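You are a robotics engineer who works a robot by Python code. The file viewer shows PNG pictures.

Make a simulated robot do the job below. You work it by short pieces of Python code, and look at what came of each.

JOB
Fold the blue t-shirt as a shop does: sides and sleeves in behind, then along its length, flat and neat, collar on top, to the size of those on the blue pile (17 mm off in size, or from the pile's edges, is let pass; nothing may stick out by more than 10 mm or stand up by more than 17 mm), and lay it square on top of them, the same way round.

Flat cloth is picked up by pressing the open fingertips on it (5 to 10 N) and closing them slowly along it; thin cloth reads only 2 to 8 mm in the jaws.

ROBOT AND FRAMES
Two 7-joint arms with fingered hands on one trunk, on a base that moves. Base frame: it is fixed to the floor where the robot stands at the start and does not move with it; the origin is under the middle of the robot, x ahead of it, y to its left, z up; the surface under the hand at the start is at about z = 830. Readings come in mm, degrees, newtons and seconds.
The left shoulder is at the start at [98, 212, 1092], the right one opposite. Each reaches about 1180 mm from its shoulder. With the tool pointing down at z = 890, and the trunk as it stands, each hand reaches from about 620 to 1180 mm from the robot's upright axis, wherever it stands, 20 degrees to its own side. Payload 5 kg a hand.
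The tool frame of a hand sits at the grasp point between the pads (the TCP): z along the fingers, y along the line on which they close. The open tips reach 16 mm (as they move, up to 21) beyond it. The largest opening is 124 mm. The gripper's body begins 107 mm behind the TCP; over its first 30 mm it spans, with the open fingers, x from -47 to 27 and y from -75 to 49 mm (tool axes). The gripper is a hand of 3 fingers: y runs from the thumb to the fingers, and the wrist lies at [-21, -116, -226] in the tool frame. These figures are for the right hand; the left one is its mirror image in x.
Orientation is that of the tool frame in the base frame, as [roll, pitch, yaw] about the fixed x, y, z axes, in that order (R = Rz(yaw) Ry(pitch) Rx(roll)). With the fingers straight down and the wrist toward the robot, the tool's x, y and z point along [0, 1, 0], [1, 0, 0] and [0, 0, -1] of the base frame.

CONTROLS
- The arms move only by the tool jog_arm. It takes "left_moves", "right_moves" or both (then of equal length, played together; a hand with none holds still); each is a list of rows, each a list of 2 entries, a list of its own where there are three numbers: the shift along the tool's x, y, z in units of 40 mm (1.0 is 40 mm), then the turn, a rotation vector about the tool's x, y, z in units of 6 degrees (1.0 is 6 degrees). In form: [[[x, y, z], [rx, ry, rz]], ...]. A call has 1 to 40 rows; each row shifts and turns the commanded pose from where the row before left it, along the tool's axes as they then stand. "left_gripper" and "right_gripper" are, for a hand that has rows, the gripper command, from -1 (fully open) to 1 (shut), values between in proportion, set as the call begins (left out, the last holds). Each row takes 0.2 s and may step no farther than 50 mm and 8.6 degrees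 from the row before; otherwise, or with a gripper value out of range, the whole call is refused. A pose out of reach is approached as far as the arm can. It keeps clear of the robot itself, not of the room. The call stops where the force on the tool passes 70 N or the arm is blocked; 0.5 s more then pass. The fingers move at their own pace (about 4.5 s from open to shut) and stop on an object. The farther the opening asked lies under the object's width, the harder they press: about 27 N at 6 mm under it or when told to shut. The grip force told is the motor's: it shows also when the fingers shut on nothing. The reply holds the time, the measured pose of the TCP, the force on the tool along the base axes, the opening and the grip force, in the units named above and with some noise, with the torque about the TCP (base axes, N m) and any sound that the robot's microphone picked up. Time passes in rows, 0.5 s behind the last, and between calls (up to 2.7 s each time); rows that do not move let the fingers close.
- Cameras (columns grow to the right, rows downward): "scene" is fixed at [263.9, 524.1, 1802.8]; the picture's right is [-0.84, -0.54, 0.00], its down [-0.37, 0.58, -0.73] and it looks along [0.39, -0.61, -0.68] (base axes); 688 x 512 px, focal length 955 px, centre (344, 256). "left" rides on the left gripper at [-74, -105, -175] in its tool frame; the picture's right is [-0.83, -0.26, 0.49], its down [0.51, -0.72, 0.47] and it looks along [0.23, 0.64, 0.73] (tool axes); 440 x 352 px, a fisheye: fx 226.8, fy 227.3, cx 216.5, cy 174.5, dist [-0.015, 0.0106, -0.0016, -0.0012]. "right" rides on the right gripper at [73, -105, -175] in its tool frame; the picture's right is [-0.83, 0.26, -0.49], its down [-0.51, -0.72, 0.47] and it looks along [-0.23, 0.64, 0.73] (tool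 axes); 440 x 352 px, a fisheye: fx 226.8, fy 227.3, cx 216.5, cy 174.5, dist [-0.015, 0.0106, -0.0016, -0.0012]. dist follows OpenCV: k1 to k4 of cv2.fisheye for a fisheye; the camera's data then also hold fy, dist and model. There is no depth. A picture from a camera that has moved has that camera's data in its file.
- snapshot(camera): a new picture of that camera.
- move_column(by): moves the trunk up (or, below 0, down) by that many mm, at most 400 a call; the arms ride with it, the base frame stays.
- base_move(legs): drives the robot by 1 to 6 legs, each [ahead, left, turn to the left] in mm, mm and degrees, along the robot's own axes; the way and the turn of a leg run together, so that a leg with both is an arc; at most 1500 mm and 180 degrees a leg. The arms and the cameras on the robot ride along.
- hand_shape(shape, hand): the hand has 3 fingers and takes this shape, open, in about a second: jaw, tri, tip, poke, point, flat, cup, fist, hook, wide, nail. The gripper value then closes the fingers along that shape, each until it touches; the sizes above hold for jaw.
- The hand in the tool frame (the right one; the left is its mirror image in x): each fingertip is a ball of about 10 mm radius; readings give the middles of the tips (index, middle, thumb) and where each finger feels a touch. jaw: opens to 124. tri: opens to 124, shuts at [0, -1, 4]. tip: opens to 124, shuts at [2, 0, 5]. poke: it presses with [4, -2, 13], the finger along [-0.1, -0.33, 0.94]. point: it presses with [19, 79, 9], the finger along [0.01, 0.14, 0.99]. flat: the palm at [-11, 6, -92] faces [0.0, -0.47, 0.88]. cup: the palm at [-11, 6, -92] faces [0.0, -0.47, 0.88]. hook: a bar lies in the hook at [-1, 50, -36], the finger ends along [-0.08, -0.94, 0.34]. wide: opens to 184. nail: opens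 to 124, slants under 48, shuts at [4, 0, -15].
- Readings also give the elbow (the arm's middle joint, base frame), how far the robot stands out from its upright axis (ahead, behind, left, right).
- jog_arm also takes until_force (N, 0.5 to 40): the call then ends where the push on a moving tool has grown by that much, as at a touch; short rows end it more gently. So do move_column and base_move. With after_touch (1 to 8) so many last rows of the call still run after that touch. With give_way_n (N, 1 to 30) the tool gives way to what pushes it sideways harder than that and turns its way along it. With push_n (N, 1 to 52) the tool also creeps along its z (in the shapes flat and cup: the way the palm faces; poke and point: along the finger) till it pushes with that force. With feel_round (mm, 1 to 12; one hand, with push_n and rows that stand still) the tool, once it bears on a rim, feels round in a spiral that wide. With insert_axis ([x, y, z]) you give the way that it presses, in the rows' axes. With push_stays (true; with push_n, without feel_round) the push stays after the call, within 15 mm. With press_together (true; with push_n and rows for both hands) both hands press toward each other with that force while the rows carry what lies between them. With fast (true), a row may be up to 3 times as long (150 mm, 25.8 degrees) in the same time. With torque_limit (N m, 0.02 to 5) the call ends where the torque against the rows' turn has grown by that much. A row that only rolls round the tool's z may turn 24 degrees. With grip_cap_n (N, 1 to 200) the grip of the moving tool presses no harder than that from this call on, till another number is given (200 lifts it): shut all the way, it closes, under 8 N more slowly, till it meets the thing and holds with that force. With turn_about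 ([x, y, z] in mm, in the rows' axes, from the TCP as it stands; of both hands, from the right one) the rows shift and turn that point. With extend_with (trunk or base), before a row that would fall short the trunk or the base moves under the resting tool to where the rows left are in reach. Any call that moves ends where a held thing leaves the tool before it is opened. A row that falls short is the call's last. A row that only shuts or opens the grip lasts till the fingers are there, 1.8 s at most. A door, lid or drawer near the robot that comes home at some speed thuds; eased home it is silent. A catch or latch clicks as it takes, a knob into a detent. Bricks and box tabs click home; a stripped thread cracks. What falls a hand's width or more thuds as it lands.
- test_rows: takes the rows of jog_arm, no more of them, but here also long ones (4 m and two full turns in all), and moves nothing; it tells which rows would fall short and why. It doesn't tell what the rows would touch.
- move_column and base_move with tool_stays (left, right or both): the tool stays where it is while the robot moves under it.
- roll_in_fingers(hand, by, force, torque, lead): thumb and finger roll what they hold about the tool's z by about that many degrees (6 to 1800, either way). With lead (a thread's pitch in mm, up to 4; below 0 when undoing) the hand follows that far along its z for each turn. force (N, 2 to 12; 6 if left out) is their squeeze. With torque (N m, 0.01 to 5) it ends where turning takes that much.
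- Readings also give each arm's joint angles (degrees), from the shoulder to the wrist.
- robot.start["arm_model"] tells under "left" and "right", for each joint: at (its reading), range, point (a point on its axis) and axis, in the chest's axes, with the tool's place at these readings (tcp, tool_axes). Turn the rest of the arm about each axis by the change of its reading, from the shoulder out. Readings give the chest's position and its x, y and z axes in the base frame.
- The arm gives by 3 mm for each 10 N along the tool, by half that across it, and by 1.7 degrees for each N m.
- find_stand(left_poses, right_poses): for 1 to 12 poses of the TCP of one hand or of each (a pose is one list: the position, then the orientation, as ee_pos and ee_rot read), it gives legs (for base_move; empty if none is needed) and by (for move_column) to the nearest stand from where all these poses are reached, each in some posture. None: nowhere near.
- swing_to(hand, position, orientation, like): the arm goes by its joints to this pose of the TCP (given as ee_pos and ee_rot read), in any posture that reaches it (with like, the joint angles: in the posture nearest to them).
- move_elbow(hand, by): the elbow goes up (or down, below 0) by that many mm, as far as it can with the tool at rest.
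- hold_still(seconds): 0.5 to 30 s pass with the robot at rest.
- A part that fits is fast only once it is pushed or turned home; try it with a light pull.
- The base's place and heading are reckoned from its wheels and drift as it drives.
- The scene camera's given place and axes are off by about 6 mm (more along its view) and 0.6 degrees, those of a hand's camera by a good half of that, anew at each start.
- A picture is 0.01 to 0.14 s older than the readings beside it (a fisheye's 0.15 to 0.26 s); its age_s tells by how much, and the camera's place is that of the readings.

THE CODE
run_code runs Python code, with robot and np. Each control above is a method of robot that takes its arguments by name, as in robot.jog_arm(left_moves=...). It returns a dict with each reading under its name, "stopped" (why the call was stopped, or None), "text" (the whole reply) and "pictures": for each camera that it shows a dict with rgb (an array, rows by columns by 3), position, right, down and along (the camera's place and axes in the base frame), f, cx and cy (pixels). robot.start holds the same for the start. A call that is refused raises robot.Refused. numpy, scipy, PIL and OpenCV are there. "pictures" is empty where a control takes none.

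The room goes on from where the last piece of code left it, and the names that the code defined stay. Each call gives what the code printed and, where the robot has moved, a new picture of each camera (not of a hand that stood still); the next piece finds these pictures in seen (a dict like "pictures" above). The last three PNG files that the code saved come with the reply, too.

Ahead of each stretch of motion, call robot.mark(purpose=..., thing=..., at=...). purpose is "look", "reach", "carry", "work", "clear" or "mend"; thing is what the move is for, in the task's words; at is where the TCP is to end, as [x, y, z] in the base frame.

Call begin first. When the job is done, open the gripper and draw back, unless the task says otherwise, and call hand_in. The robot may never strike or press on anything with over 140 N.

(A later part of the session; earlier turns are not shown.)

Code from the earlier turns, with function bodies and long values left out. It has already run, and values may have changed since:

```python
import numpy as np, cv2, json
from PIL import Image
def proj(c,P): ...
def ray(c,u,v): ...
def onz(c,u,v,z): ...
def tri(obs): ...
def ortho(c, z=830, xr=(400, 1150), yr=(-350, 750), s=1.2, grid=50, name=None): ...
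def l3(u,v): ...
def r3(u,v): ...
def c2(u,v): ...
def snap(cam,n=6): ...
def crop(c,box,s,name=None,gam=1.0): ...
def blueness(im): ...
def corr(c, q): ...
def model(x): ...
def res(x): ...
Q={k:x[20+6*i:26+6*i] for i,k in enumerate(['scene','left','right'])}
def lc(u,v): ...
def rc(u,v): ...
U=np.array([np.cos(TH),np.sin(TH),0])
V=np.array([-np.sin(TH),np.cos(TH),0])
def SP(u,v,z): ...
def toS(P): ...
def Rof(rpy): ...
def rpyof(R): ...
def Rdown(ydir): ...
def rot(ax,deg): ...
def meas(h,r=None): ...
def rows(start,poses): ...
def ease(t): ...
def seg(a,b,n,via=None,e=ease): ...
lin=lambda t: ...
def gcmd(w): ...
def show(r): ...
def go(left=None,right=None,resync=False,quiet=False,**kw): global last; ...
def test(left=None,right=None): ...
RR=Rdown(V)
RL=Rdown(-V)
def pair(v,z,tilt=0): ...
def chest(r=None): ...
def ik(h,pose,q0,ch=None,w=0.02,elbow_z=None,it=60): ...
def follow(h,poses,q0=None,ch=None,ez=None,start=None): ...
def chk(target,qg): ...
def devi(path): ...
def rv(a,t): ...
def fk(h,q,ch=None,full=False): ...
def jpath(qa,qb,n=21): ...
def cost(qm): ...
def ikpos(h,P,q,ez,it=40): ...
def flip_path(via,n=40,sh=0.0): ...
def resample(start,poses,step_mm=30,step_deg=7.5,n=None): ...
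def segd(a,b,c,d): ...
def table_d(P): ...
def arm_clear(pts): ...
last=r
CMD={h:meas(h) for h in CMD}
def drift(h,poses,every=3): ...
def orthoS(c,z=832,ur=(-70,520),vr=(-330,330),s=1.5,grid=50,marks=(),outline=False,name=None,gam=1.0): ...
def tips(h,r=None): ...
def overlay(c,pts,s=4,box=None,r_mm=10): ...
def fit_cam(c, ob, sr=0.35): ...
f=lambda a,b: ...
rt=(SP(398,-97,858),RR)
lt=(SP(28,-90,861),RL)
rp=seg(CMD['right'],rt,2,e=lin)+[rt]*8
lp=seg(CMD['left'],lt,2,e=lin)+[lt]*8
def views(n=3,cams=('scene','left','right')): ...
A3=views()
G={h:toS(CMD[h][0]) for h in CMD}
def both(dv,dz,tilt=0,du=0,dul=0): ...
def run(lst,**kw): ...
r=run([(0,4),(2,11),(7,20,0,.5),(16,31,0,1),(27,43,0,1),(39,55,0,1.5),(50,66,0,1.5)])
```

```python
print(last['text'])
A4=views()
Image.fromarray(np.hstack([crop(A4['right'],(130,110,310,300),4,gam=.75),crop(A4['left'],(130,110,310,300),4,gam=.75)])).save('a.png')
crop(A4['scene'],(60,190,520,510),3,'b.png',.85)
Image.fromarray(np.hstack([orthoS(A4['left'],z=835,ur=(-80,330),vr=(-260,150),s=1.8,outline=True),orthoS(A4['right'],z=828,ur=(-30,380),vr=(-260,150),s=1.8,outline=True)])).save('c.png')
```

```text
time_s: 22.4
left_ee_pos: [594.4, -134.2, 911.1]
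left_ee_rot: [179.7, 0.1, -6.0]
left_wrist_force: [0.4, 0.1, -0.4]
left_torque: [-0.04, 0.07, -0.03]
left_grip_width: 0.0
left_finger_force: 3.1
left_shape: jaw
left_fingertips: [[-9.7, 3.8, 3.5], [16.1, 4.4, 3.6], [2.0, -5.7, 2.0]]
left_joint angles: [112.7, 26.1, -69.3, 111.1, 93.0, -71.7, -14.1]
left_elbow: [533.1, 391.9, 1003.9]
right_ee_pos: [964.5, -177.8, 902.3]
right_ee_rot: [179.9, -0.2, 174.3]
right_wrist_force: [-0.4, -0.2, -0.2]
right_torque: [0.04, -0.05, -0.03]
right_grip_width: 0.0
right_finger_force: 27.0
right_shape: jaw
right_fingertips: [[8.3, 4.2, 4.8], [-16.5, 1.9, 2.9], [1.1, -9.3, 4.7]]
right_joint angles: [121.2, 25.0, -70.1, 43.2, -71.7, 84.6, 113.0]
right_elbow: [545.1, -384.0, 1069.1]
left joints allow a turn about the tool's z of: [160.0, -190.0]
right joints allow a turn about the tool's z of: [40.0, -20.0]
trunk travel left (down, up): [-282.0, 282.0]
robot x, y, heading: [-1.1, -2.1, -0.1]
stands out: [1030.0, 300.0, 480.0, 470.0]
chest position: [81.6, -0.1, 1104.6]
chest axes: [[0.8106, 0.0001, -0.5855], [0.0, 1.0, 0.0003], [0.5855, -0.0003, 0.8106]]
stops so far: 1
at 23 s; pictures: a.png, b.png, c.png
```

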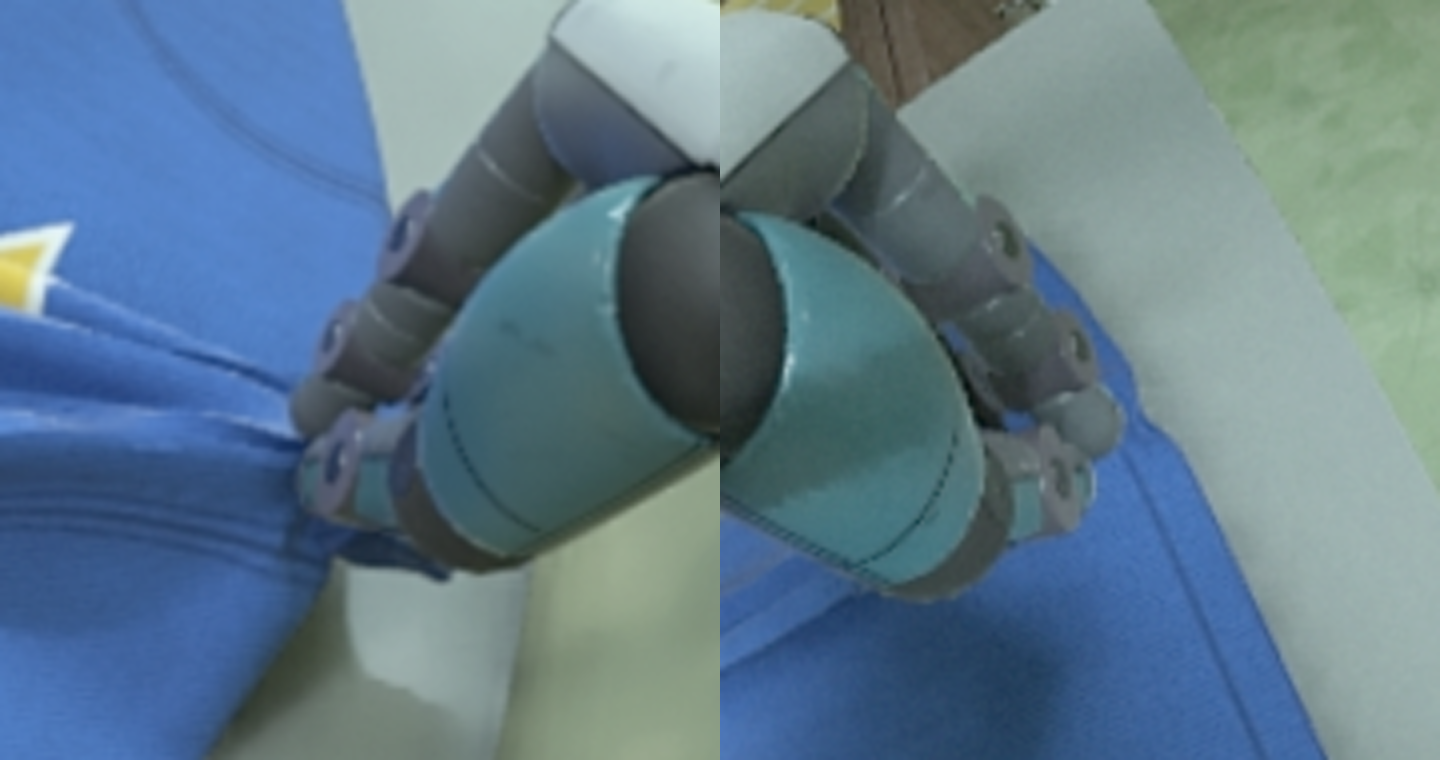

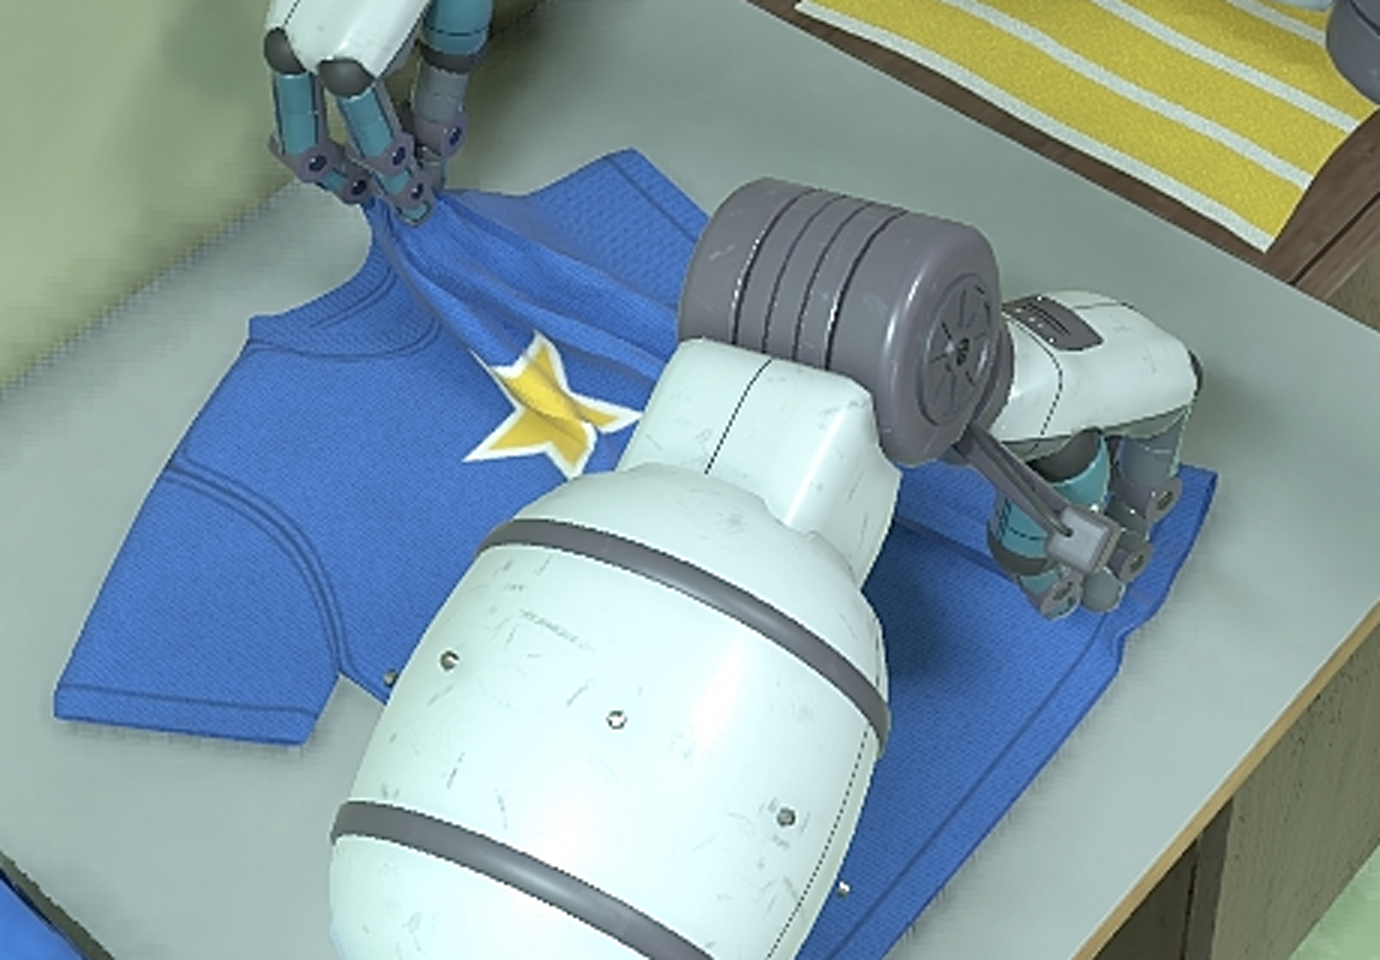

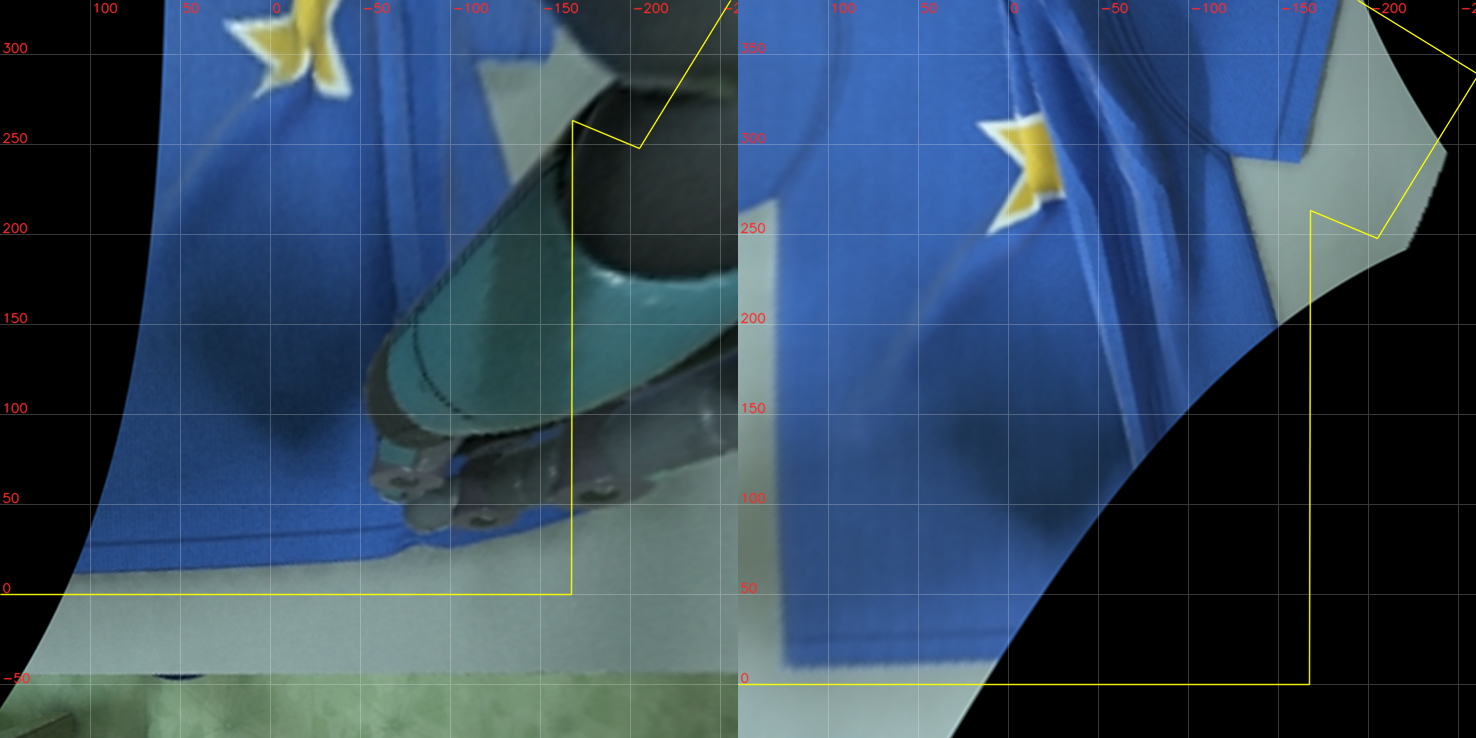

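```python
CMD={h:meas(h) for h in CMD}
SC=lambda A:corr(A['scene'],Q['scene'])
im=np.hstack([orthoS(SC(A4),z=833,ur=(-40,140),vr=(-220,40),s=3,grid=20,outline=True),orthoS(A4['left'],z=836,ur=(-40,140),vr=(-220,40),s=3,grid=20,outline=True)])
Image.fromarray(im).save('a.png')
```

```text
at 23 s; pictures: a.png
```

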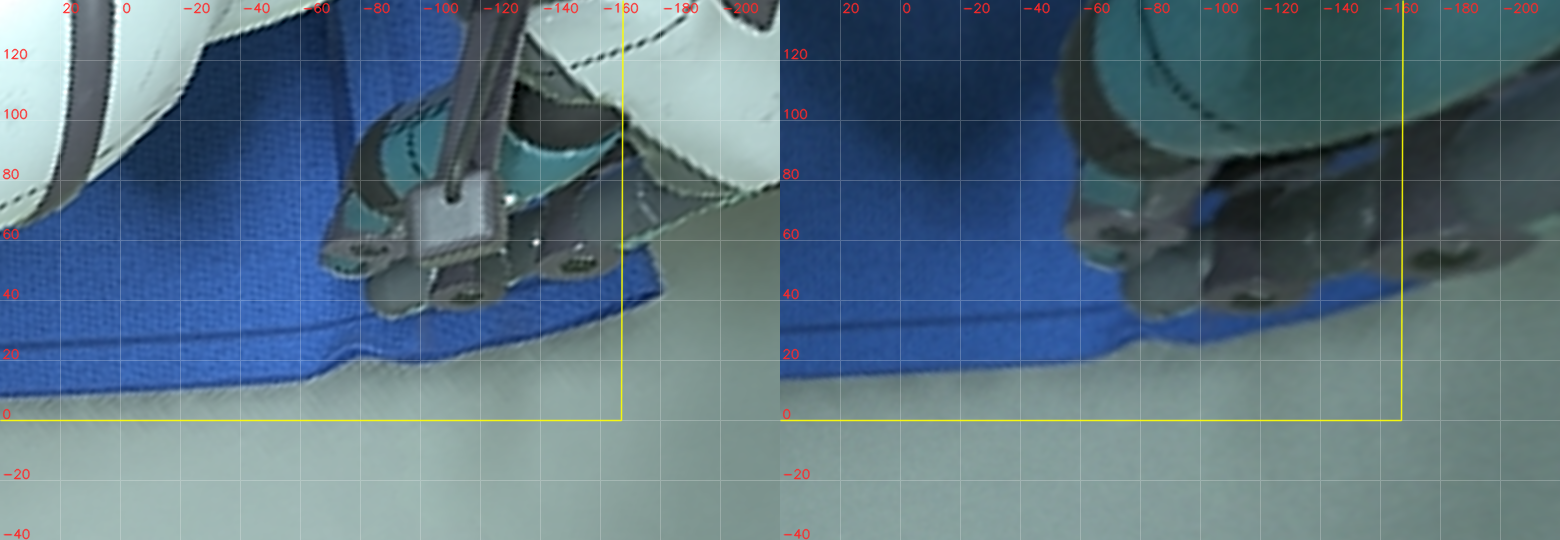

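```python
robot.mark(purpose="mend",thing="blue t-shirt, pinch the hem again on the right fold line",at=SP(58,-97,849).tolist())
lt=(SP(58,-97,862),RL)
r=go(seg(CMD['left'],lt,11,via=SP(56,-95,905)),None,left_gripper=gcmd(65),quiet=True)
r=go([lt]*8,None,push_n=7,resync=True)
A5=views(3,('scene','left'))
mk=[toS(t) for t in tips('left')]
im=np.hstack([orthoS(SC(A5),z=833,ur=(-20,160),vr=(-220,40),s=3,grid=20,marks=mk),orthoS(A5['left'],z=836,ur=(-20,160),vr=(-220,40),s=3,grid=20,marks=mk)])
Image.fromarray(im).save('a.png')
```

```text
t 27.4 stopped None
left uvz [ 57.4 -96.3 848.5] dcmd [ -0.5   0.7 -13.5] rpy [179.8   0.2  -5.6] F [-0.8, 0.4, 7.9] w 65.3 gf 0.0
   tips [[-7.9, 42.5, 4.7], [15.1, 41.6, 4.8], [0.3, -44.1, 3.8]] q [110.2, 19.6, -74.2, 103.3, 88.0, -67.5, -16.1]
right uvz [399.2 -46.8 902.8] dcmd [-0.7  0.7  0.5] rpy [179.9  -0.2 174.3] F [-0.5, -0.3, -0.1] w 0.0 gf 26.6
   tips [[8.3, 4.2, 4.8], [-16.5, 1.9, 2.9], [1.1, -9.3, 4.7]] q [121.1, 25.0, -70.1, 43.1, -71.7, 84.6, 112.9]
at 27 s; pictures: scene, left, a.png
```

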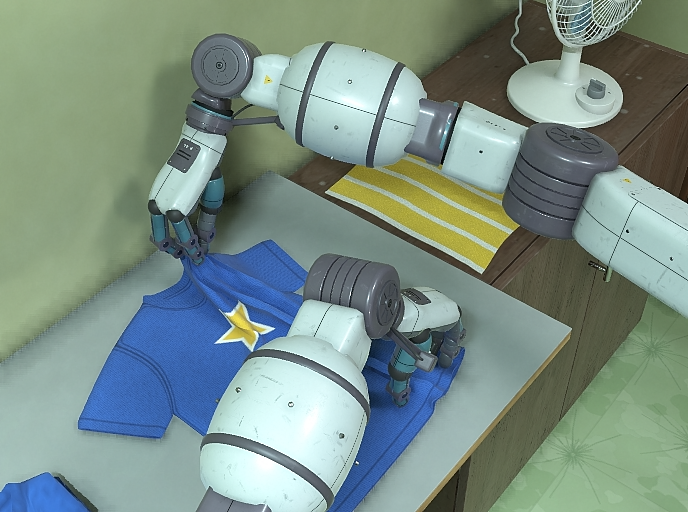

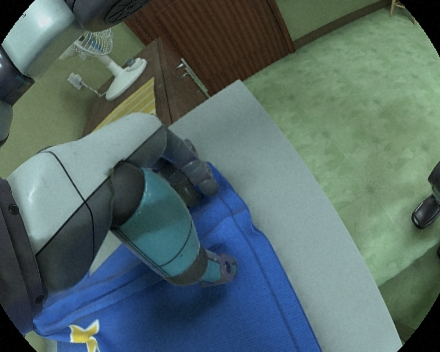

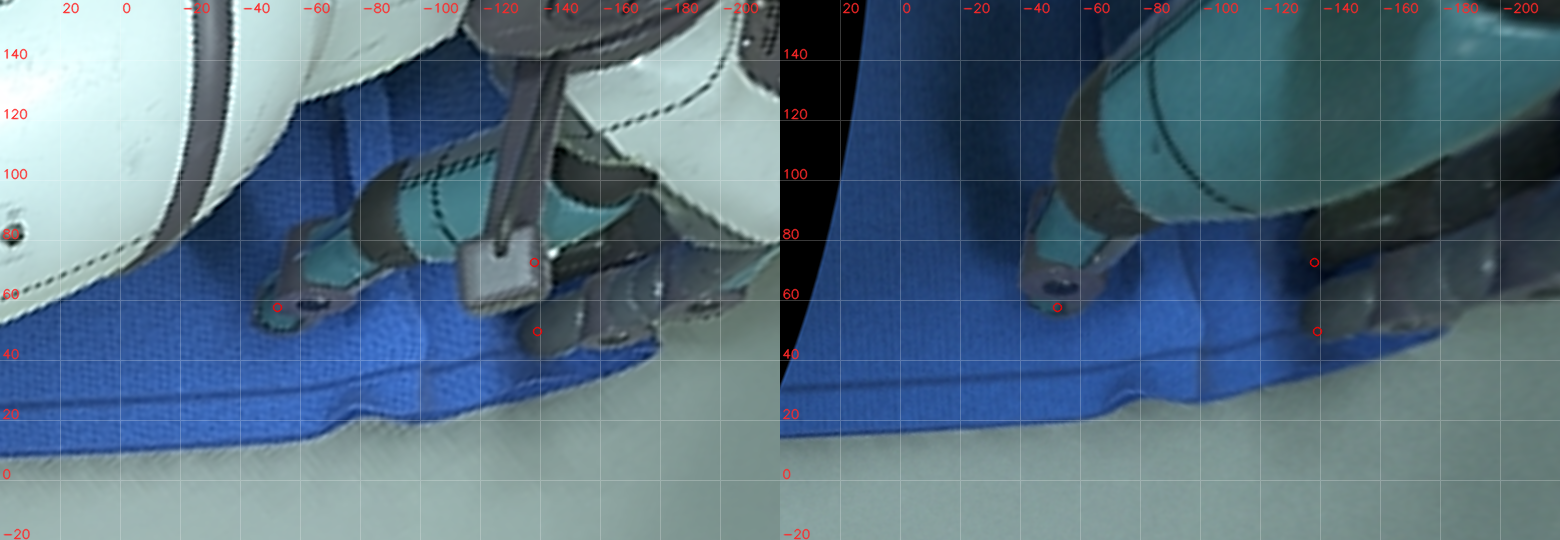

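```python
robot.mark(purpose="mend",thing="blue t-shirt, pinch the hem again on the right fold line",at=SP(58,-64,849).tolist())
p,R=CMD['left']
lp=[(p+V*33*min(1,(i+1)/12),R) for i in range(15)]
r=go(lp,None,push_n=7,left_gripper=1,resync=True)
A6=views(3,('scene','left'))
Image.fromarray(np.hstack([crop(A6['left'],(130,110,310,300),4,gam=.75),crop(A6['scene'],(330,290,480,480),4,gam=.8)])).save('a.png')
```

```text
t 30.6 stopped None
left uvz [ 57.9 -64.1 848.8] dcmd [ 0.4 -0.8  0.3] rpy [-179.8    0.2   -5.5] F [0.6, 0.1, 6.7] w 0.0 gf 27.1
   tips [[-8.9, 6.5, 6.0], [16.8, 4.9, 5.2], [-0.5, -15.5, 4.1]] q [109.6, 23.0, -73.1, 105.2, 89.1, -68.4, -17.7]
right uvz [399.4 -46.7 902.8] dcmd [-0.5  0.7  0.5] rpy [179.8  -0.2 174.4] F [-0.3, -0.3, -0.1] w 0.0 gf 26.4
   tips [[8.3, 4.2, 4.8], [-16.5, 1.9, 2.9], [1.1, -9.3, 4.7]] q [121.1, 25.0, -70.1, 43.1, -71.7, 84.6, 112.9]
at 31 s; pictures: scene, left, a.png
```

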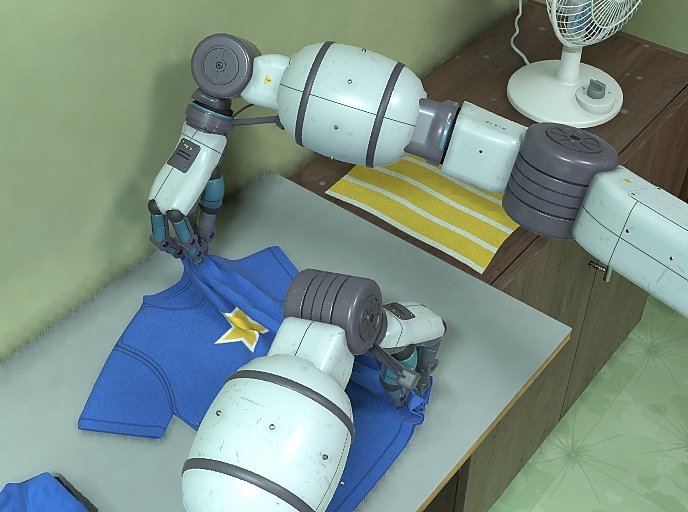

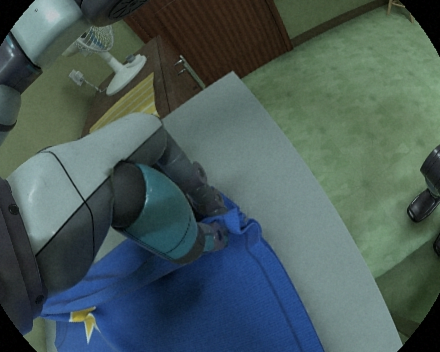

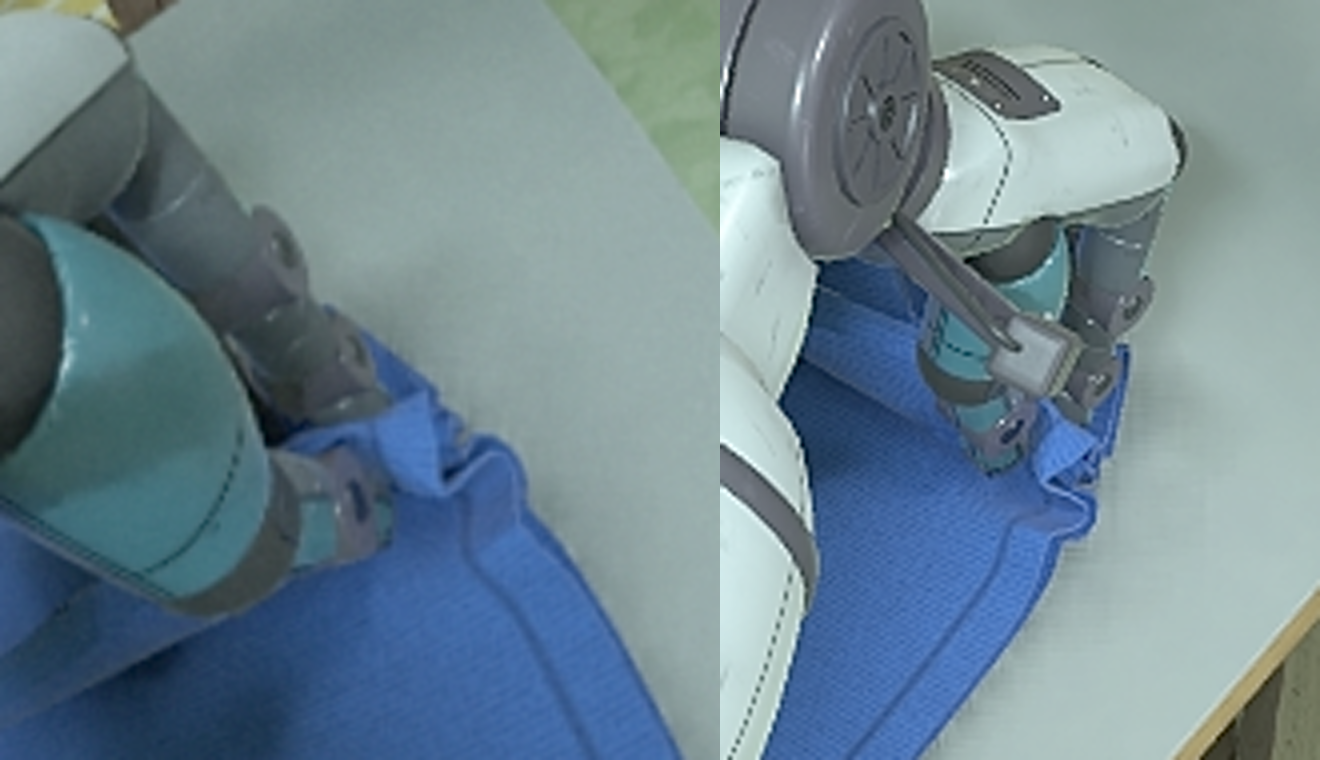

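```python
robot.mark(purpose="work",thing="blue t-shirt, lift the right fold line so the side hangs",at=SP(399,55,1000).tolist())
def path(keys,R,n=None):
    pass
Lk=[(57,-64,853),(54,-62,862),(50,-56,874),(46,-47,886),(43,-36,898),(42,-24,910),(42,-10,923),(42,5,937),(42,20,951),(42,35,965),(42,48,978),(42,59,989),(42,67,997),(42,70,1000)]
Rk=[(399,-47,903)]*3+[(399,-46,904),(399,-42,907),(399,-35,914),(399,-24,925),(399,-10,938),(399,5,952),(399,20,966),(399,33,979),(399,44,990),(399,52,997),(399,55,1000)]
r=go([(SP(*k),RL) for k in Lk],[(SP(*k),RR) for k in Rk])
A7=views()
crop(A7['scene'],(20,120,480,510),3,'a.png',.85)
Image.fromarray(np.hstack([crop(A7['right'],(0,0,300,352),2.6,gam=.75),crop(A7['left'],(0,0,300,352),2.6,gam=.75)])).save('b.png')
```

```text
t 34.9 stopped None
left uvz [ 41.7  70.4 997.1] dcmd [-0.2  0.4 -2.9] rpy [180.    0.   -5.6] F [0.7, -0.2, -0.5] w 0.0 gf 27.2
   tips [[-8.9, 6.5, 6.0], [15.9, 3.6, 5.3], [-0.5, -15.5, 4.1]] q [117.3, 35.8, -62.7, 110.7, 104.6, -78.6, -20.7]
right uvz [ 397.7   53.9 1000.4] dcmd [-1.4 -1.   0.4] rpy [-180.     0.   174.6] F [-0.7, -0.1, -0.4] w 0.0 gf 27.0
   tips [[8.3, 4.2, 4.8], [-16.5, 1.9, 2.9], [1.1, -9.3, 4.7]] q [128.5, 15.8, -70.3, 37.3, -72.1, 86.9, 118.8]
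at 35 s; pictures: scene, right, left, a.png, b.png
```

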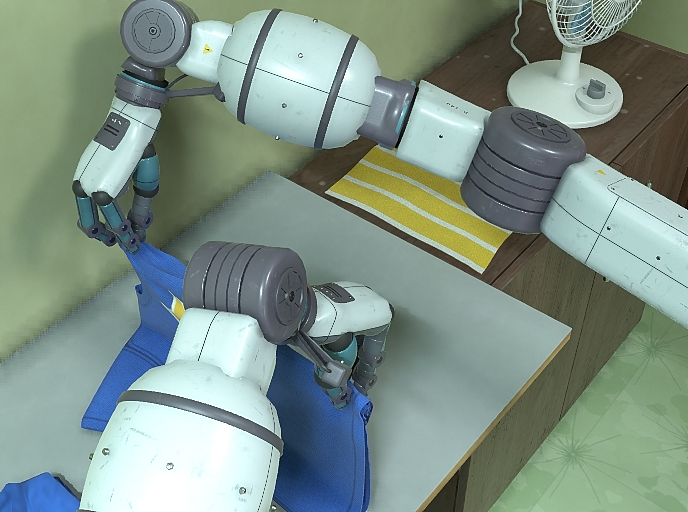

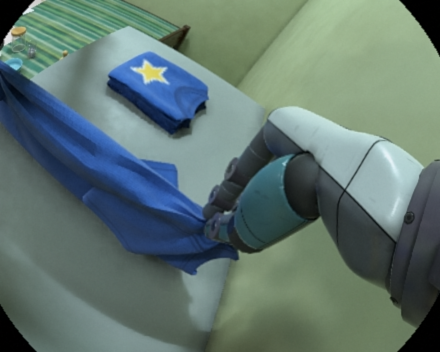

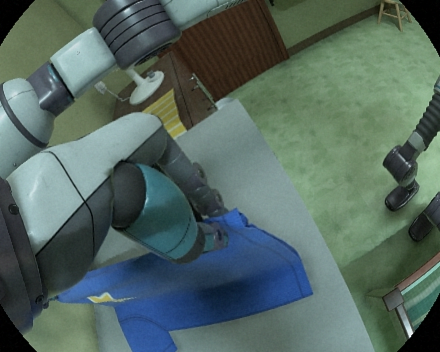

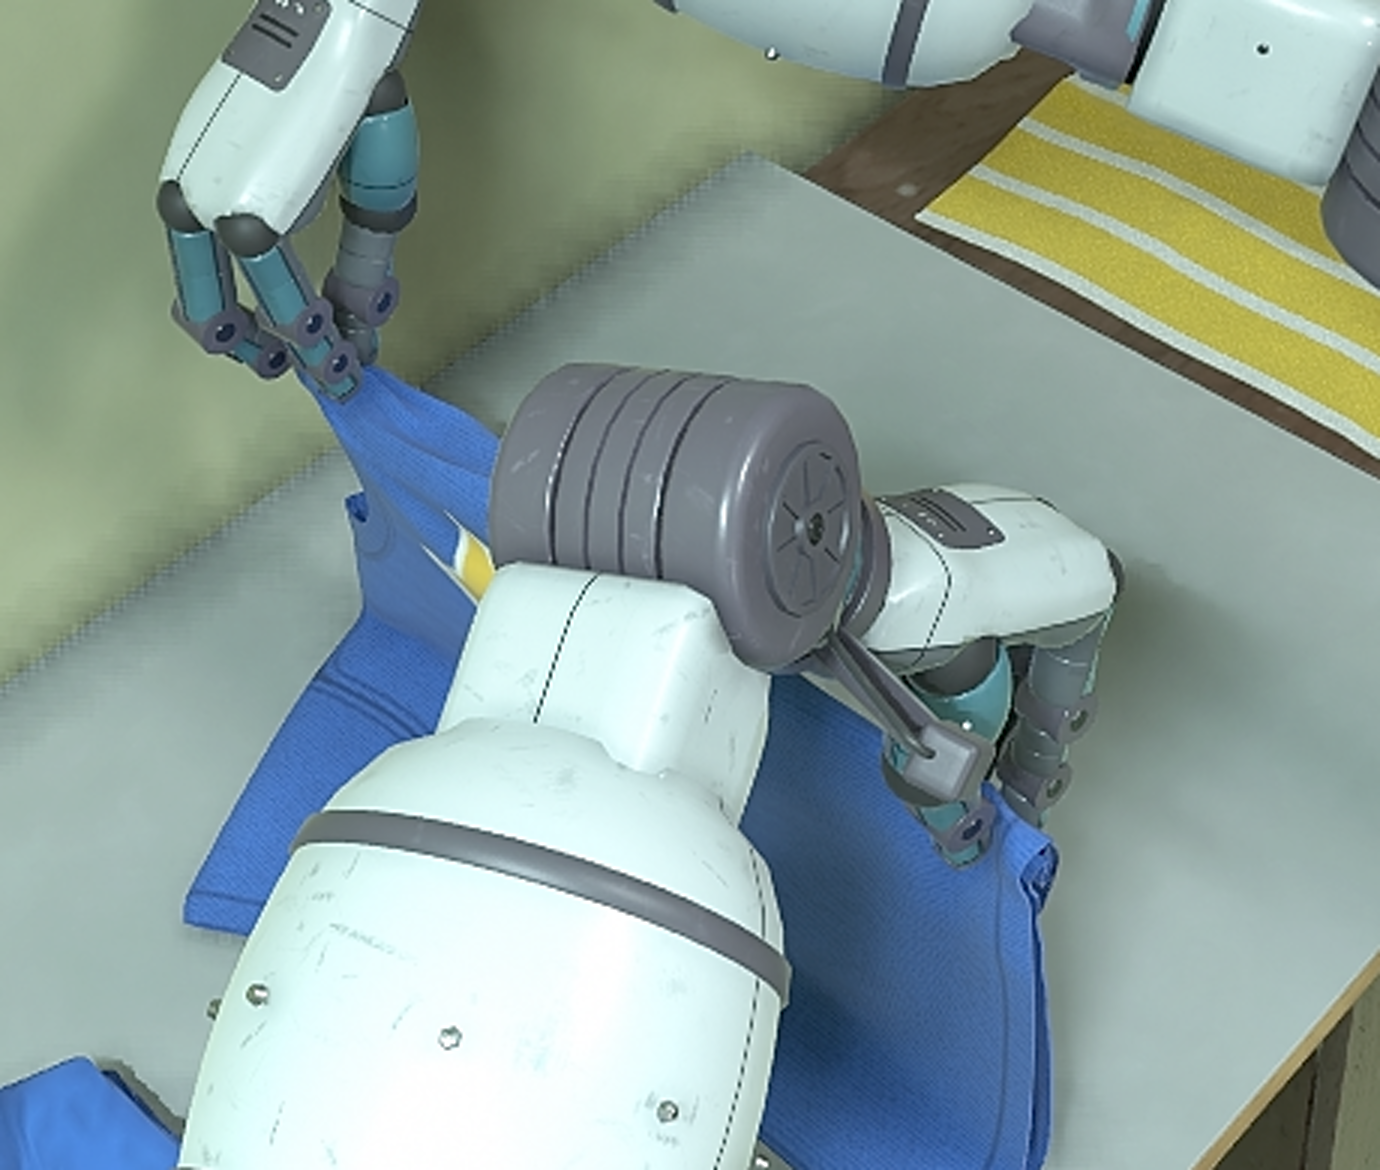

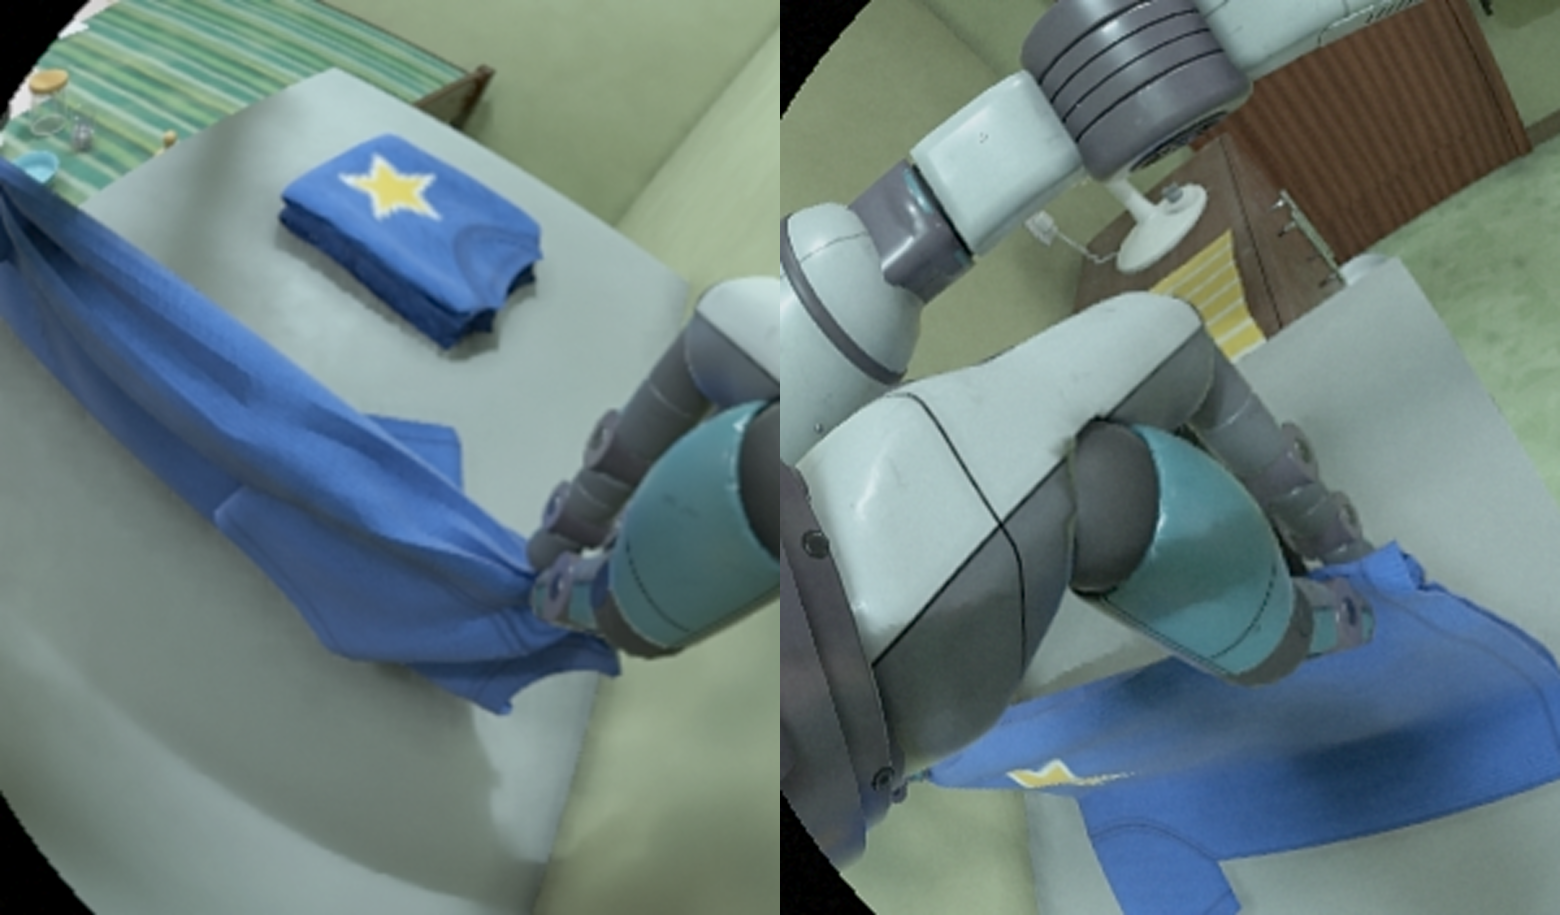

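```python
c=A7['right']
def onv(c,u,v,vv):
    D=ray(c,u,v); t=(vv-toS(c['position'])[1])/(D@V); return toS(c['position']+D*t)
print('cam',toS(c['position']))
for nm,p in dict(tip=(126,249),low=(83,198),pit=(92,188),peak=(195,273),peakR=(238,259)).items():
    print(nm,[onv(c,*p,vv) for vv in (20,35,50,65)],toS(onz(c,*p,829)))
crop(c,(0,40,260,300),5,'a.png',.6)
orthoS(c,z=859,ur=(80,400),vr=(250,540),s=3,grid=20,name='b.png');
```

```text
cam [ 324.4  -51.1 1174.4]
tip [array([337.4,  20. , 872.8]), array([340.1,  35. , 809.2]), array([342.9,  50. , 745.5]), array([345.6,  65. , 681.9])] [339.3  30.3 829. ]
low [array([273.6,  20. , 963.4]), array([262.9,  35. , 918.9]), array([252.2,  50. , 874.4]), array([241.5,  65. , 829.9])] [241.2  65.3 829. ]
pit [array([283.5,  20. , 998.1]), array([274.9,  35. , 961. ]), array([266.3,  50. , 923.8]), array([257.7,  65. , 886.6])] [244.3  88.2 829. ]
peak [array([421.7,  20. , 919.1]), array([442.3,  35. , 865.2]), array([462.8,  50. , 811.4]), array([483.4,  65. , 757.5])] [456.1  45.1 829. ]
peakR [array([ 418.8,   20. , 1014.3]), array([438.7,  35. , 980.5]), array([458.6,  50. , 946.8]), array([478.6,  65. , 913. ])] [528.1 102.3 829. ]
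at 35 s; pictures: a.png, b.png
```

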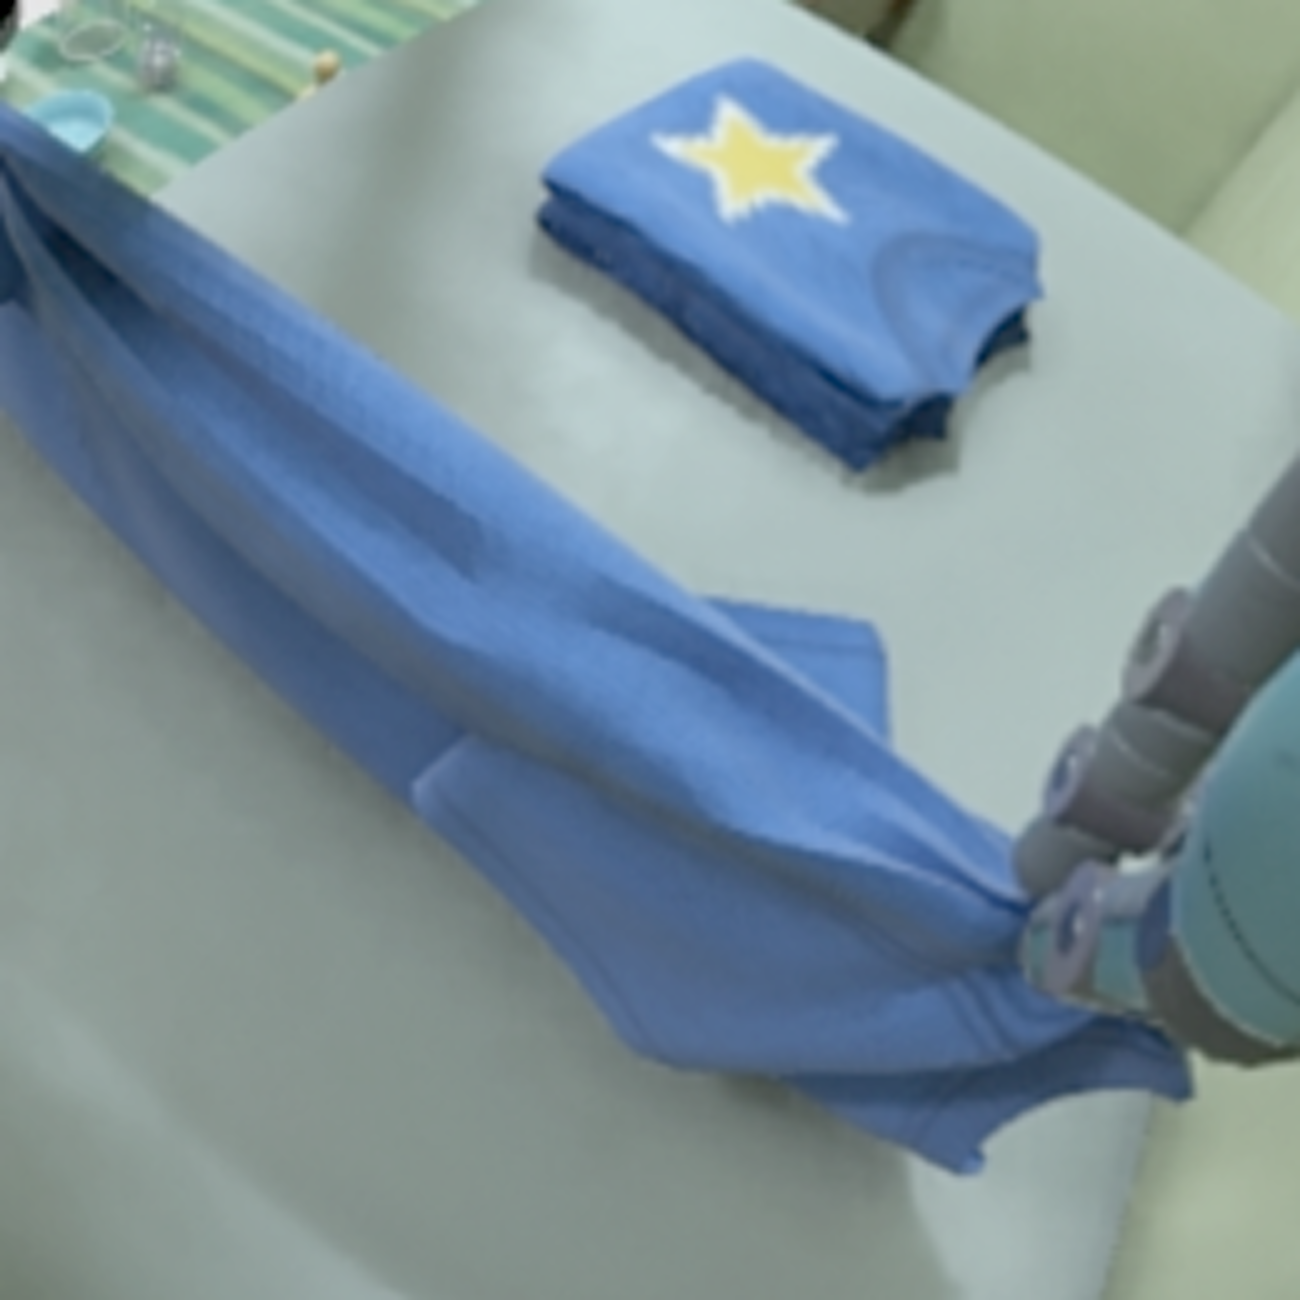

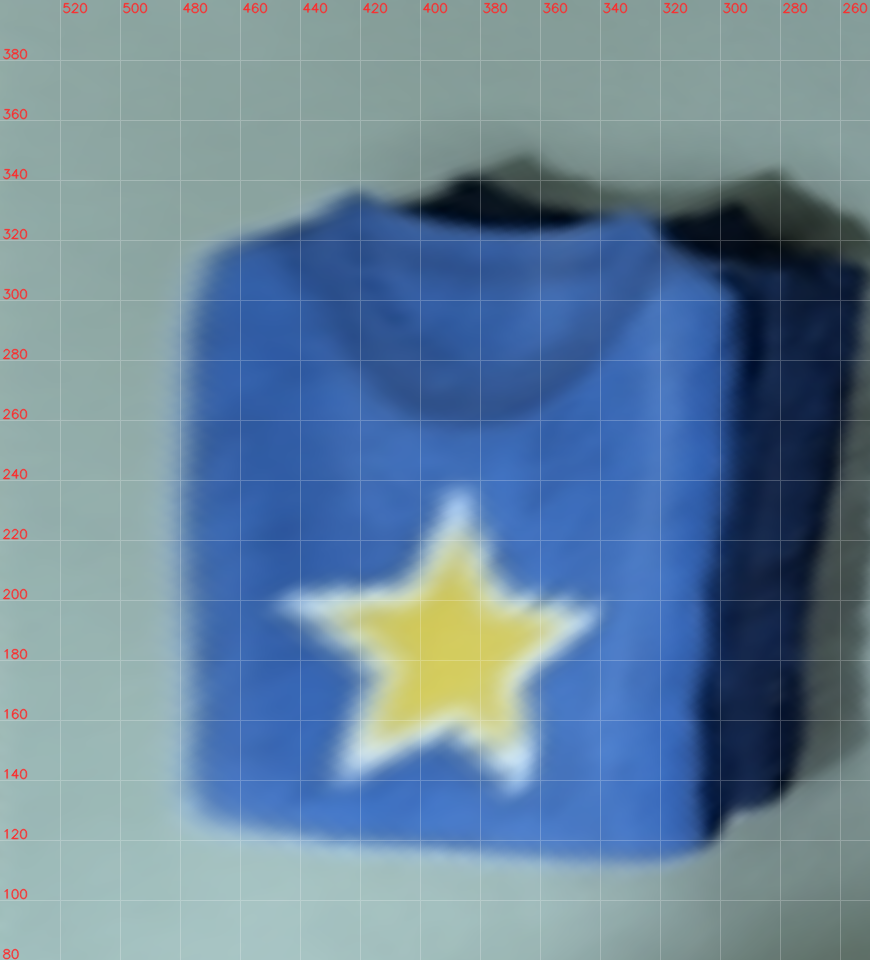

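```python
robot.mark(purpose="work",thing="blue t-shirt, lay the right side and sleeve in behind",at=SP(399,-140,851).tolist())
K=[(53,994,0),(46,985,0),(34,975,0),(19,964,1),(3,952,2),(-13,939,4),(-29,926,6),(-45,913,8),(-61,901,10),(-77,890,12),(-92,880,14),(-106,871,16),(-119,863,18),(-129,857,19),(-136,853,20),(-140,851,20)]
lp=[(SP(42,v+16+5*i/15,z-1+8*i/15+(3 if True else 0)*0),rot(U,t)@RL) for i,(v,z,t) in enumerate(K)]
rp=[(SP(399,v,z),rot(U,t)@RR) for v,z,t in K]
drift('right',rp,5); drift('left',lp,5)
r=go(lp,rp)
print([l for l in r['text'].split('\n') if any(w in l for w in ('touch','lean','sound','short','left the'))])
A8=views()
crop(A8['scene'],(60,160,520,510),3,'a.png',.85)
Image.fromarray(np.hstack([crop(A8['right'],(0,0,300,352),2.6,gam=.75),crop(A8['left'],(0,0,300,352),2.6,gam=.75)])).save('b.png')
```

```text
right 0 [128.  16. -70.  37. -72.  87. 119.] err 0 elbow [ 567. -310. 1122.] clear 292
right 5 [122.  24. -68.  43. -70.  84. 115.] err 0 elbow [ 550. -373. 1078.] clear 248
right 10 [115.  30. -63.  42. -63.  84. 105.] err 0 elbow [ 524. -422. 1028.] clear 199
right 15 [112.  31. -59.  36. -59.  86.  97.] err 0 elbow [ 515. -433. 1009.] clear 182
left 0 [117.  36. -63. 111. 104. -78. -21.] err 0 elbow [ 502.  466. 1046.] clear 227
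left 5 [117.  29. -69. 110.  97. -77. -16.] err 0 elbow [ 530.  411. 1035.] clear 208
left 10 [119.  17. -77. 104.  90. -79. -10.] err 0 elbow [ 563.  316. 1041.] clear 211
left 15 [120.   9. -81.  98.  87. -82.  -8.] err 0 elbow [ 574.  251. 1046.] clear 216
t 39.5 stopped None
left uvz [  41.7 -119.3  853.9] dcmd [-0.4 -0.3 -4.1] rpy [-160.2   -0.3   -5.6] F [1.4, 0.4, -0.2] w 0.0 gf 27.0
   tips [[-7.5, 4.5, 4.7], [14.4, 4.0, 5.3], [0.8, -16.0, 4.6]] q [118.9, 9.0, -80.7, 97.9, 86.3, -81.9, -7.6]
right uvz [ 399.6 -140.8  851.4] dcmd [ 0.5 -0.8  0.4] rpy [160.    0.2 174.6] F [-1.2, 0.7, -0.4] w 0.0 gf 27.5
   tips [[8.3, 4.2, 4.8], [-16.5, 1.9, 2.9], [1.1, -9.3, 4.7]] q [112.3, 31.0, -59.3, 35.8, -59.3, 86.9, 96.4]
[]
at 40 s; pictures: scene, right, left, a.png, b.png
```

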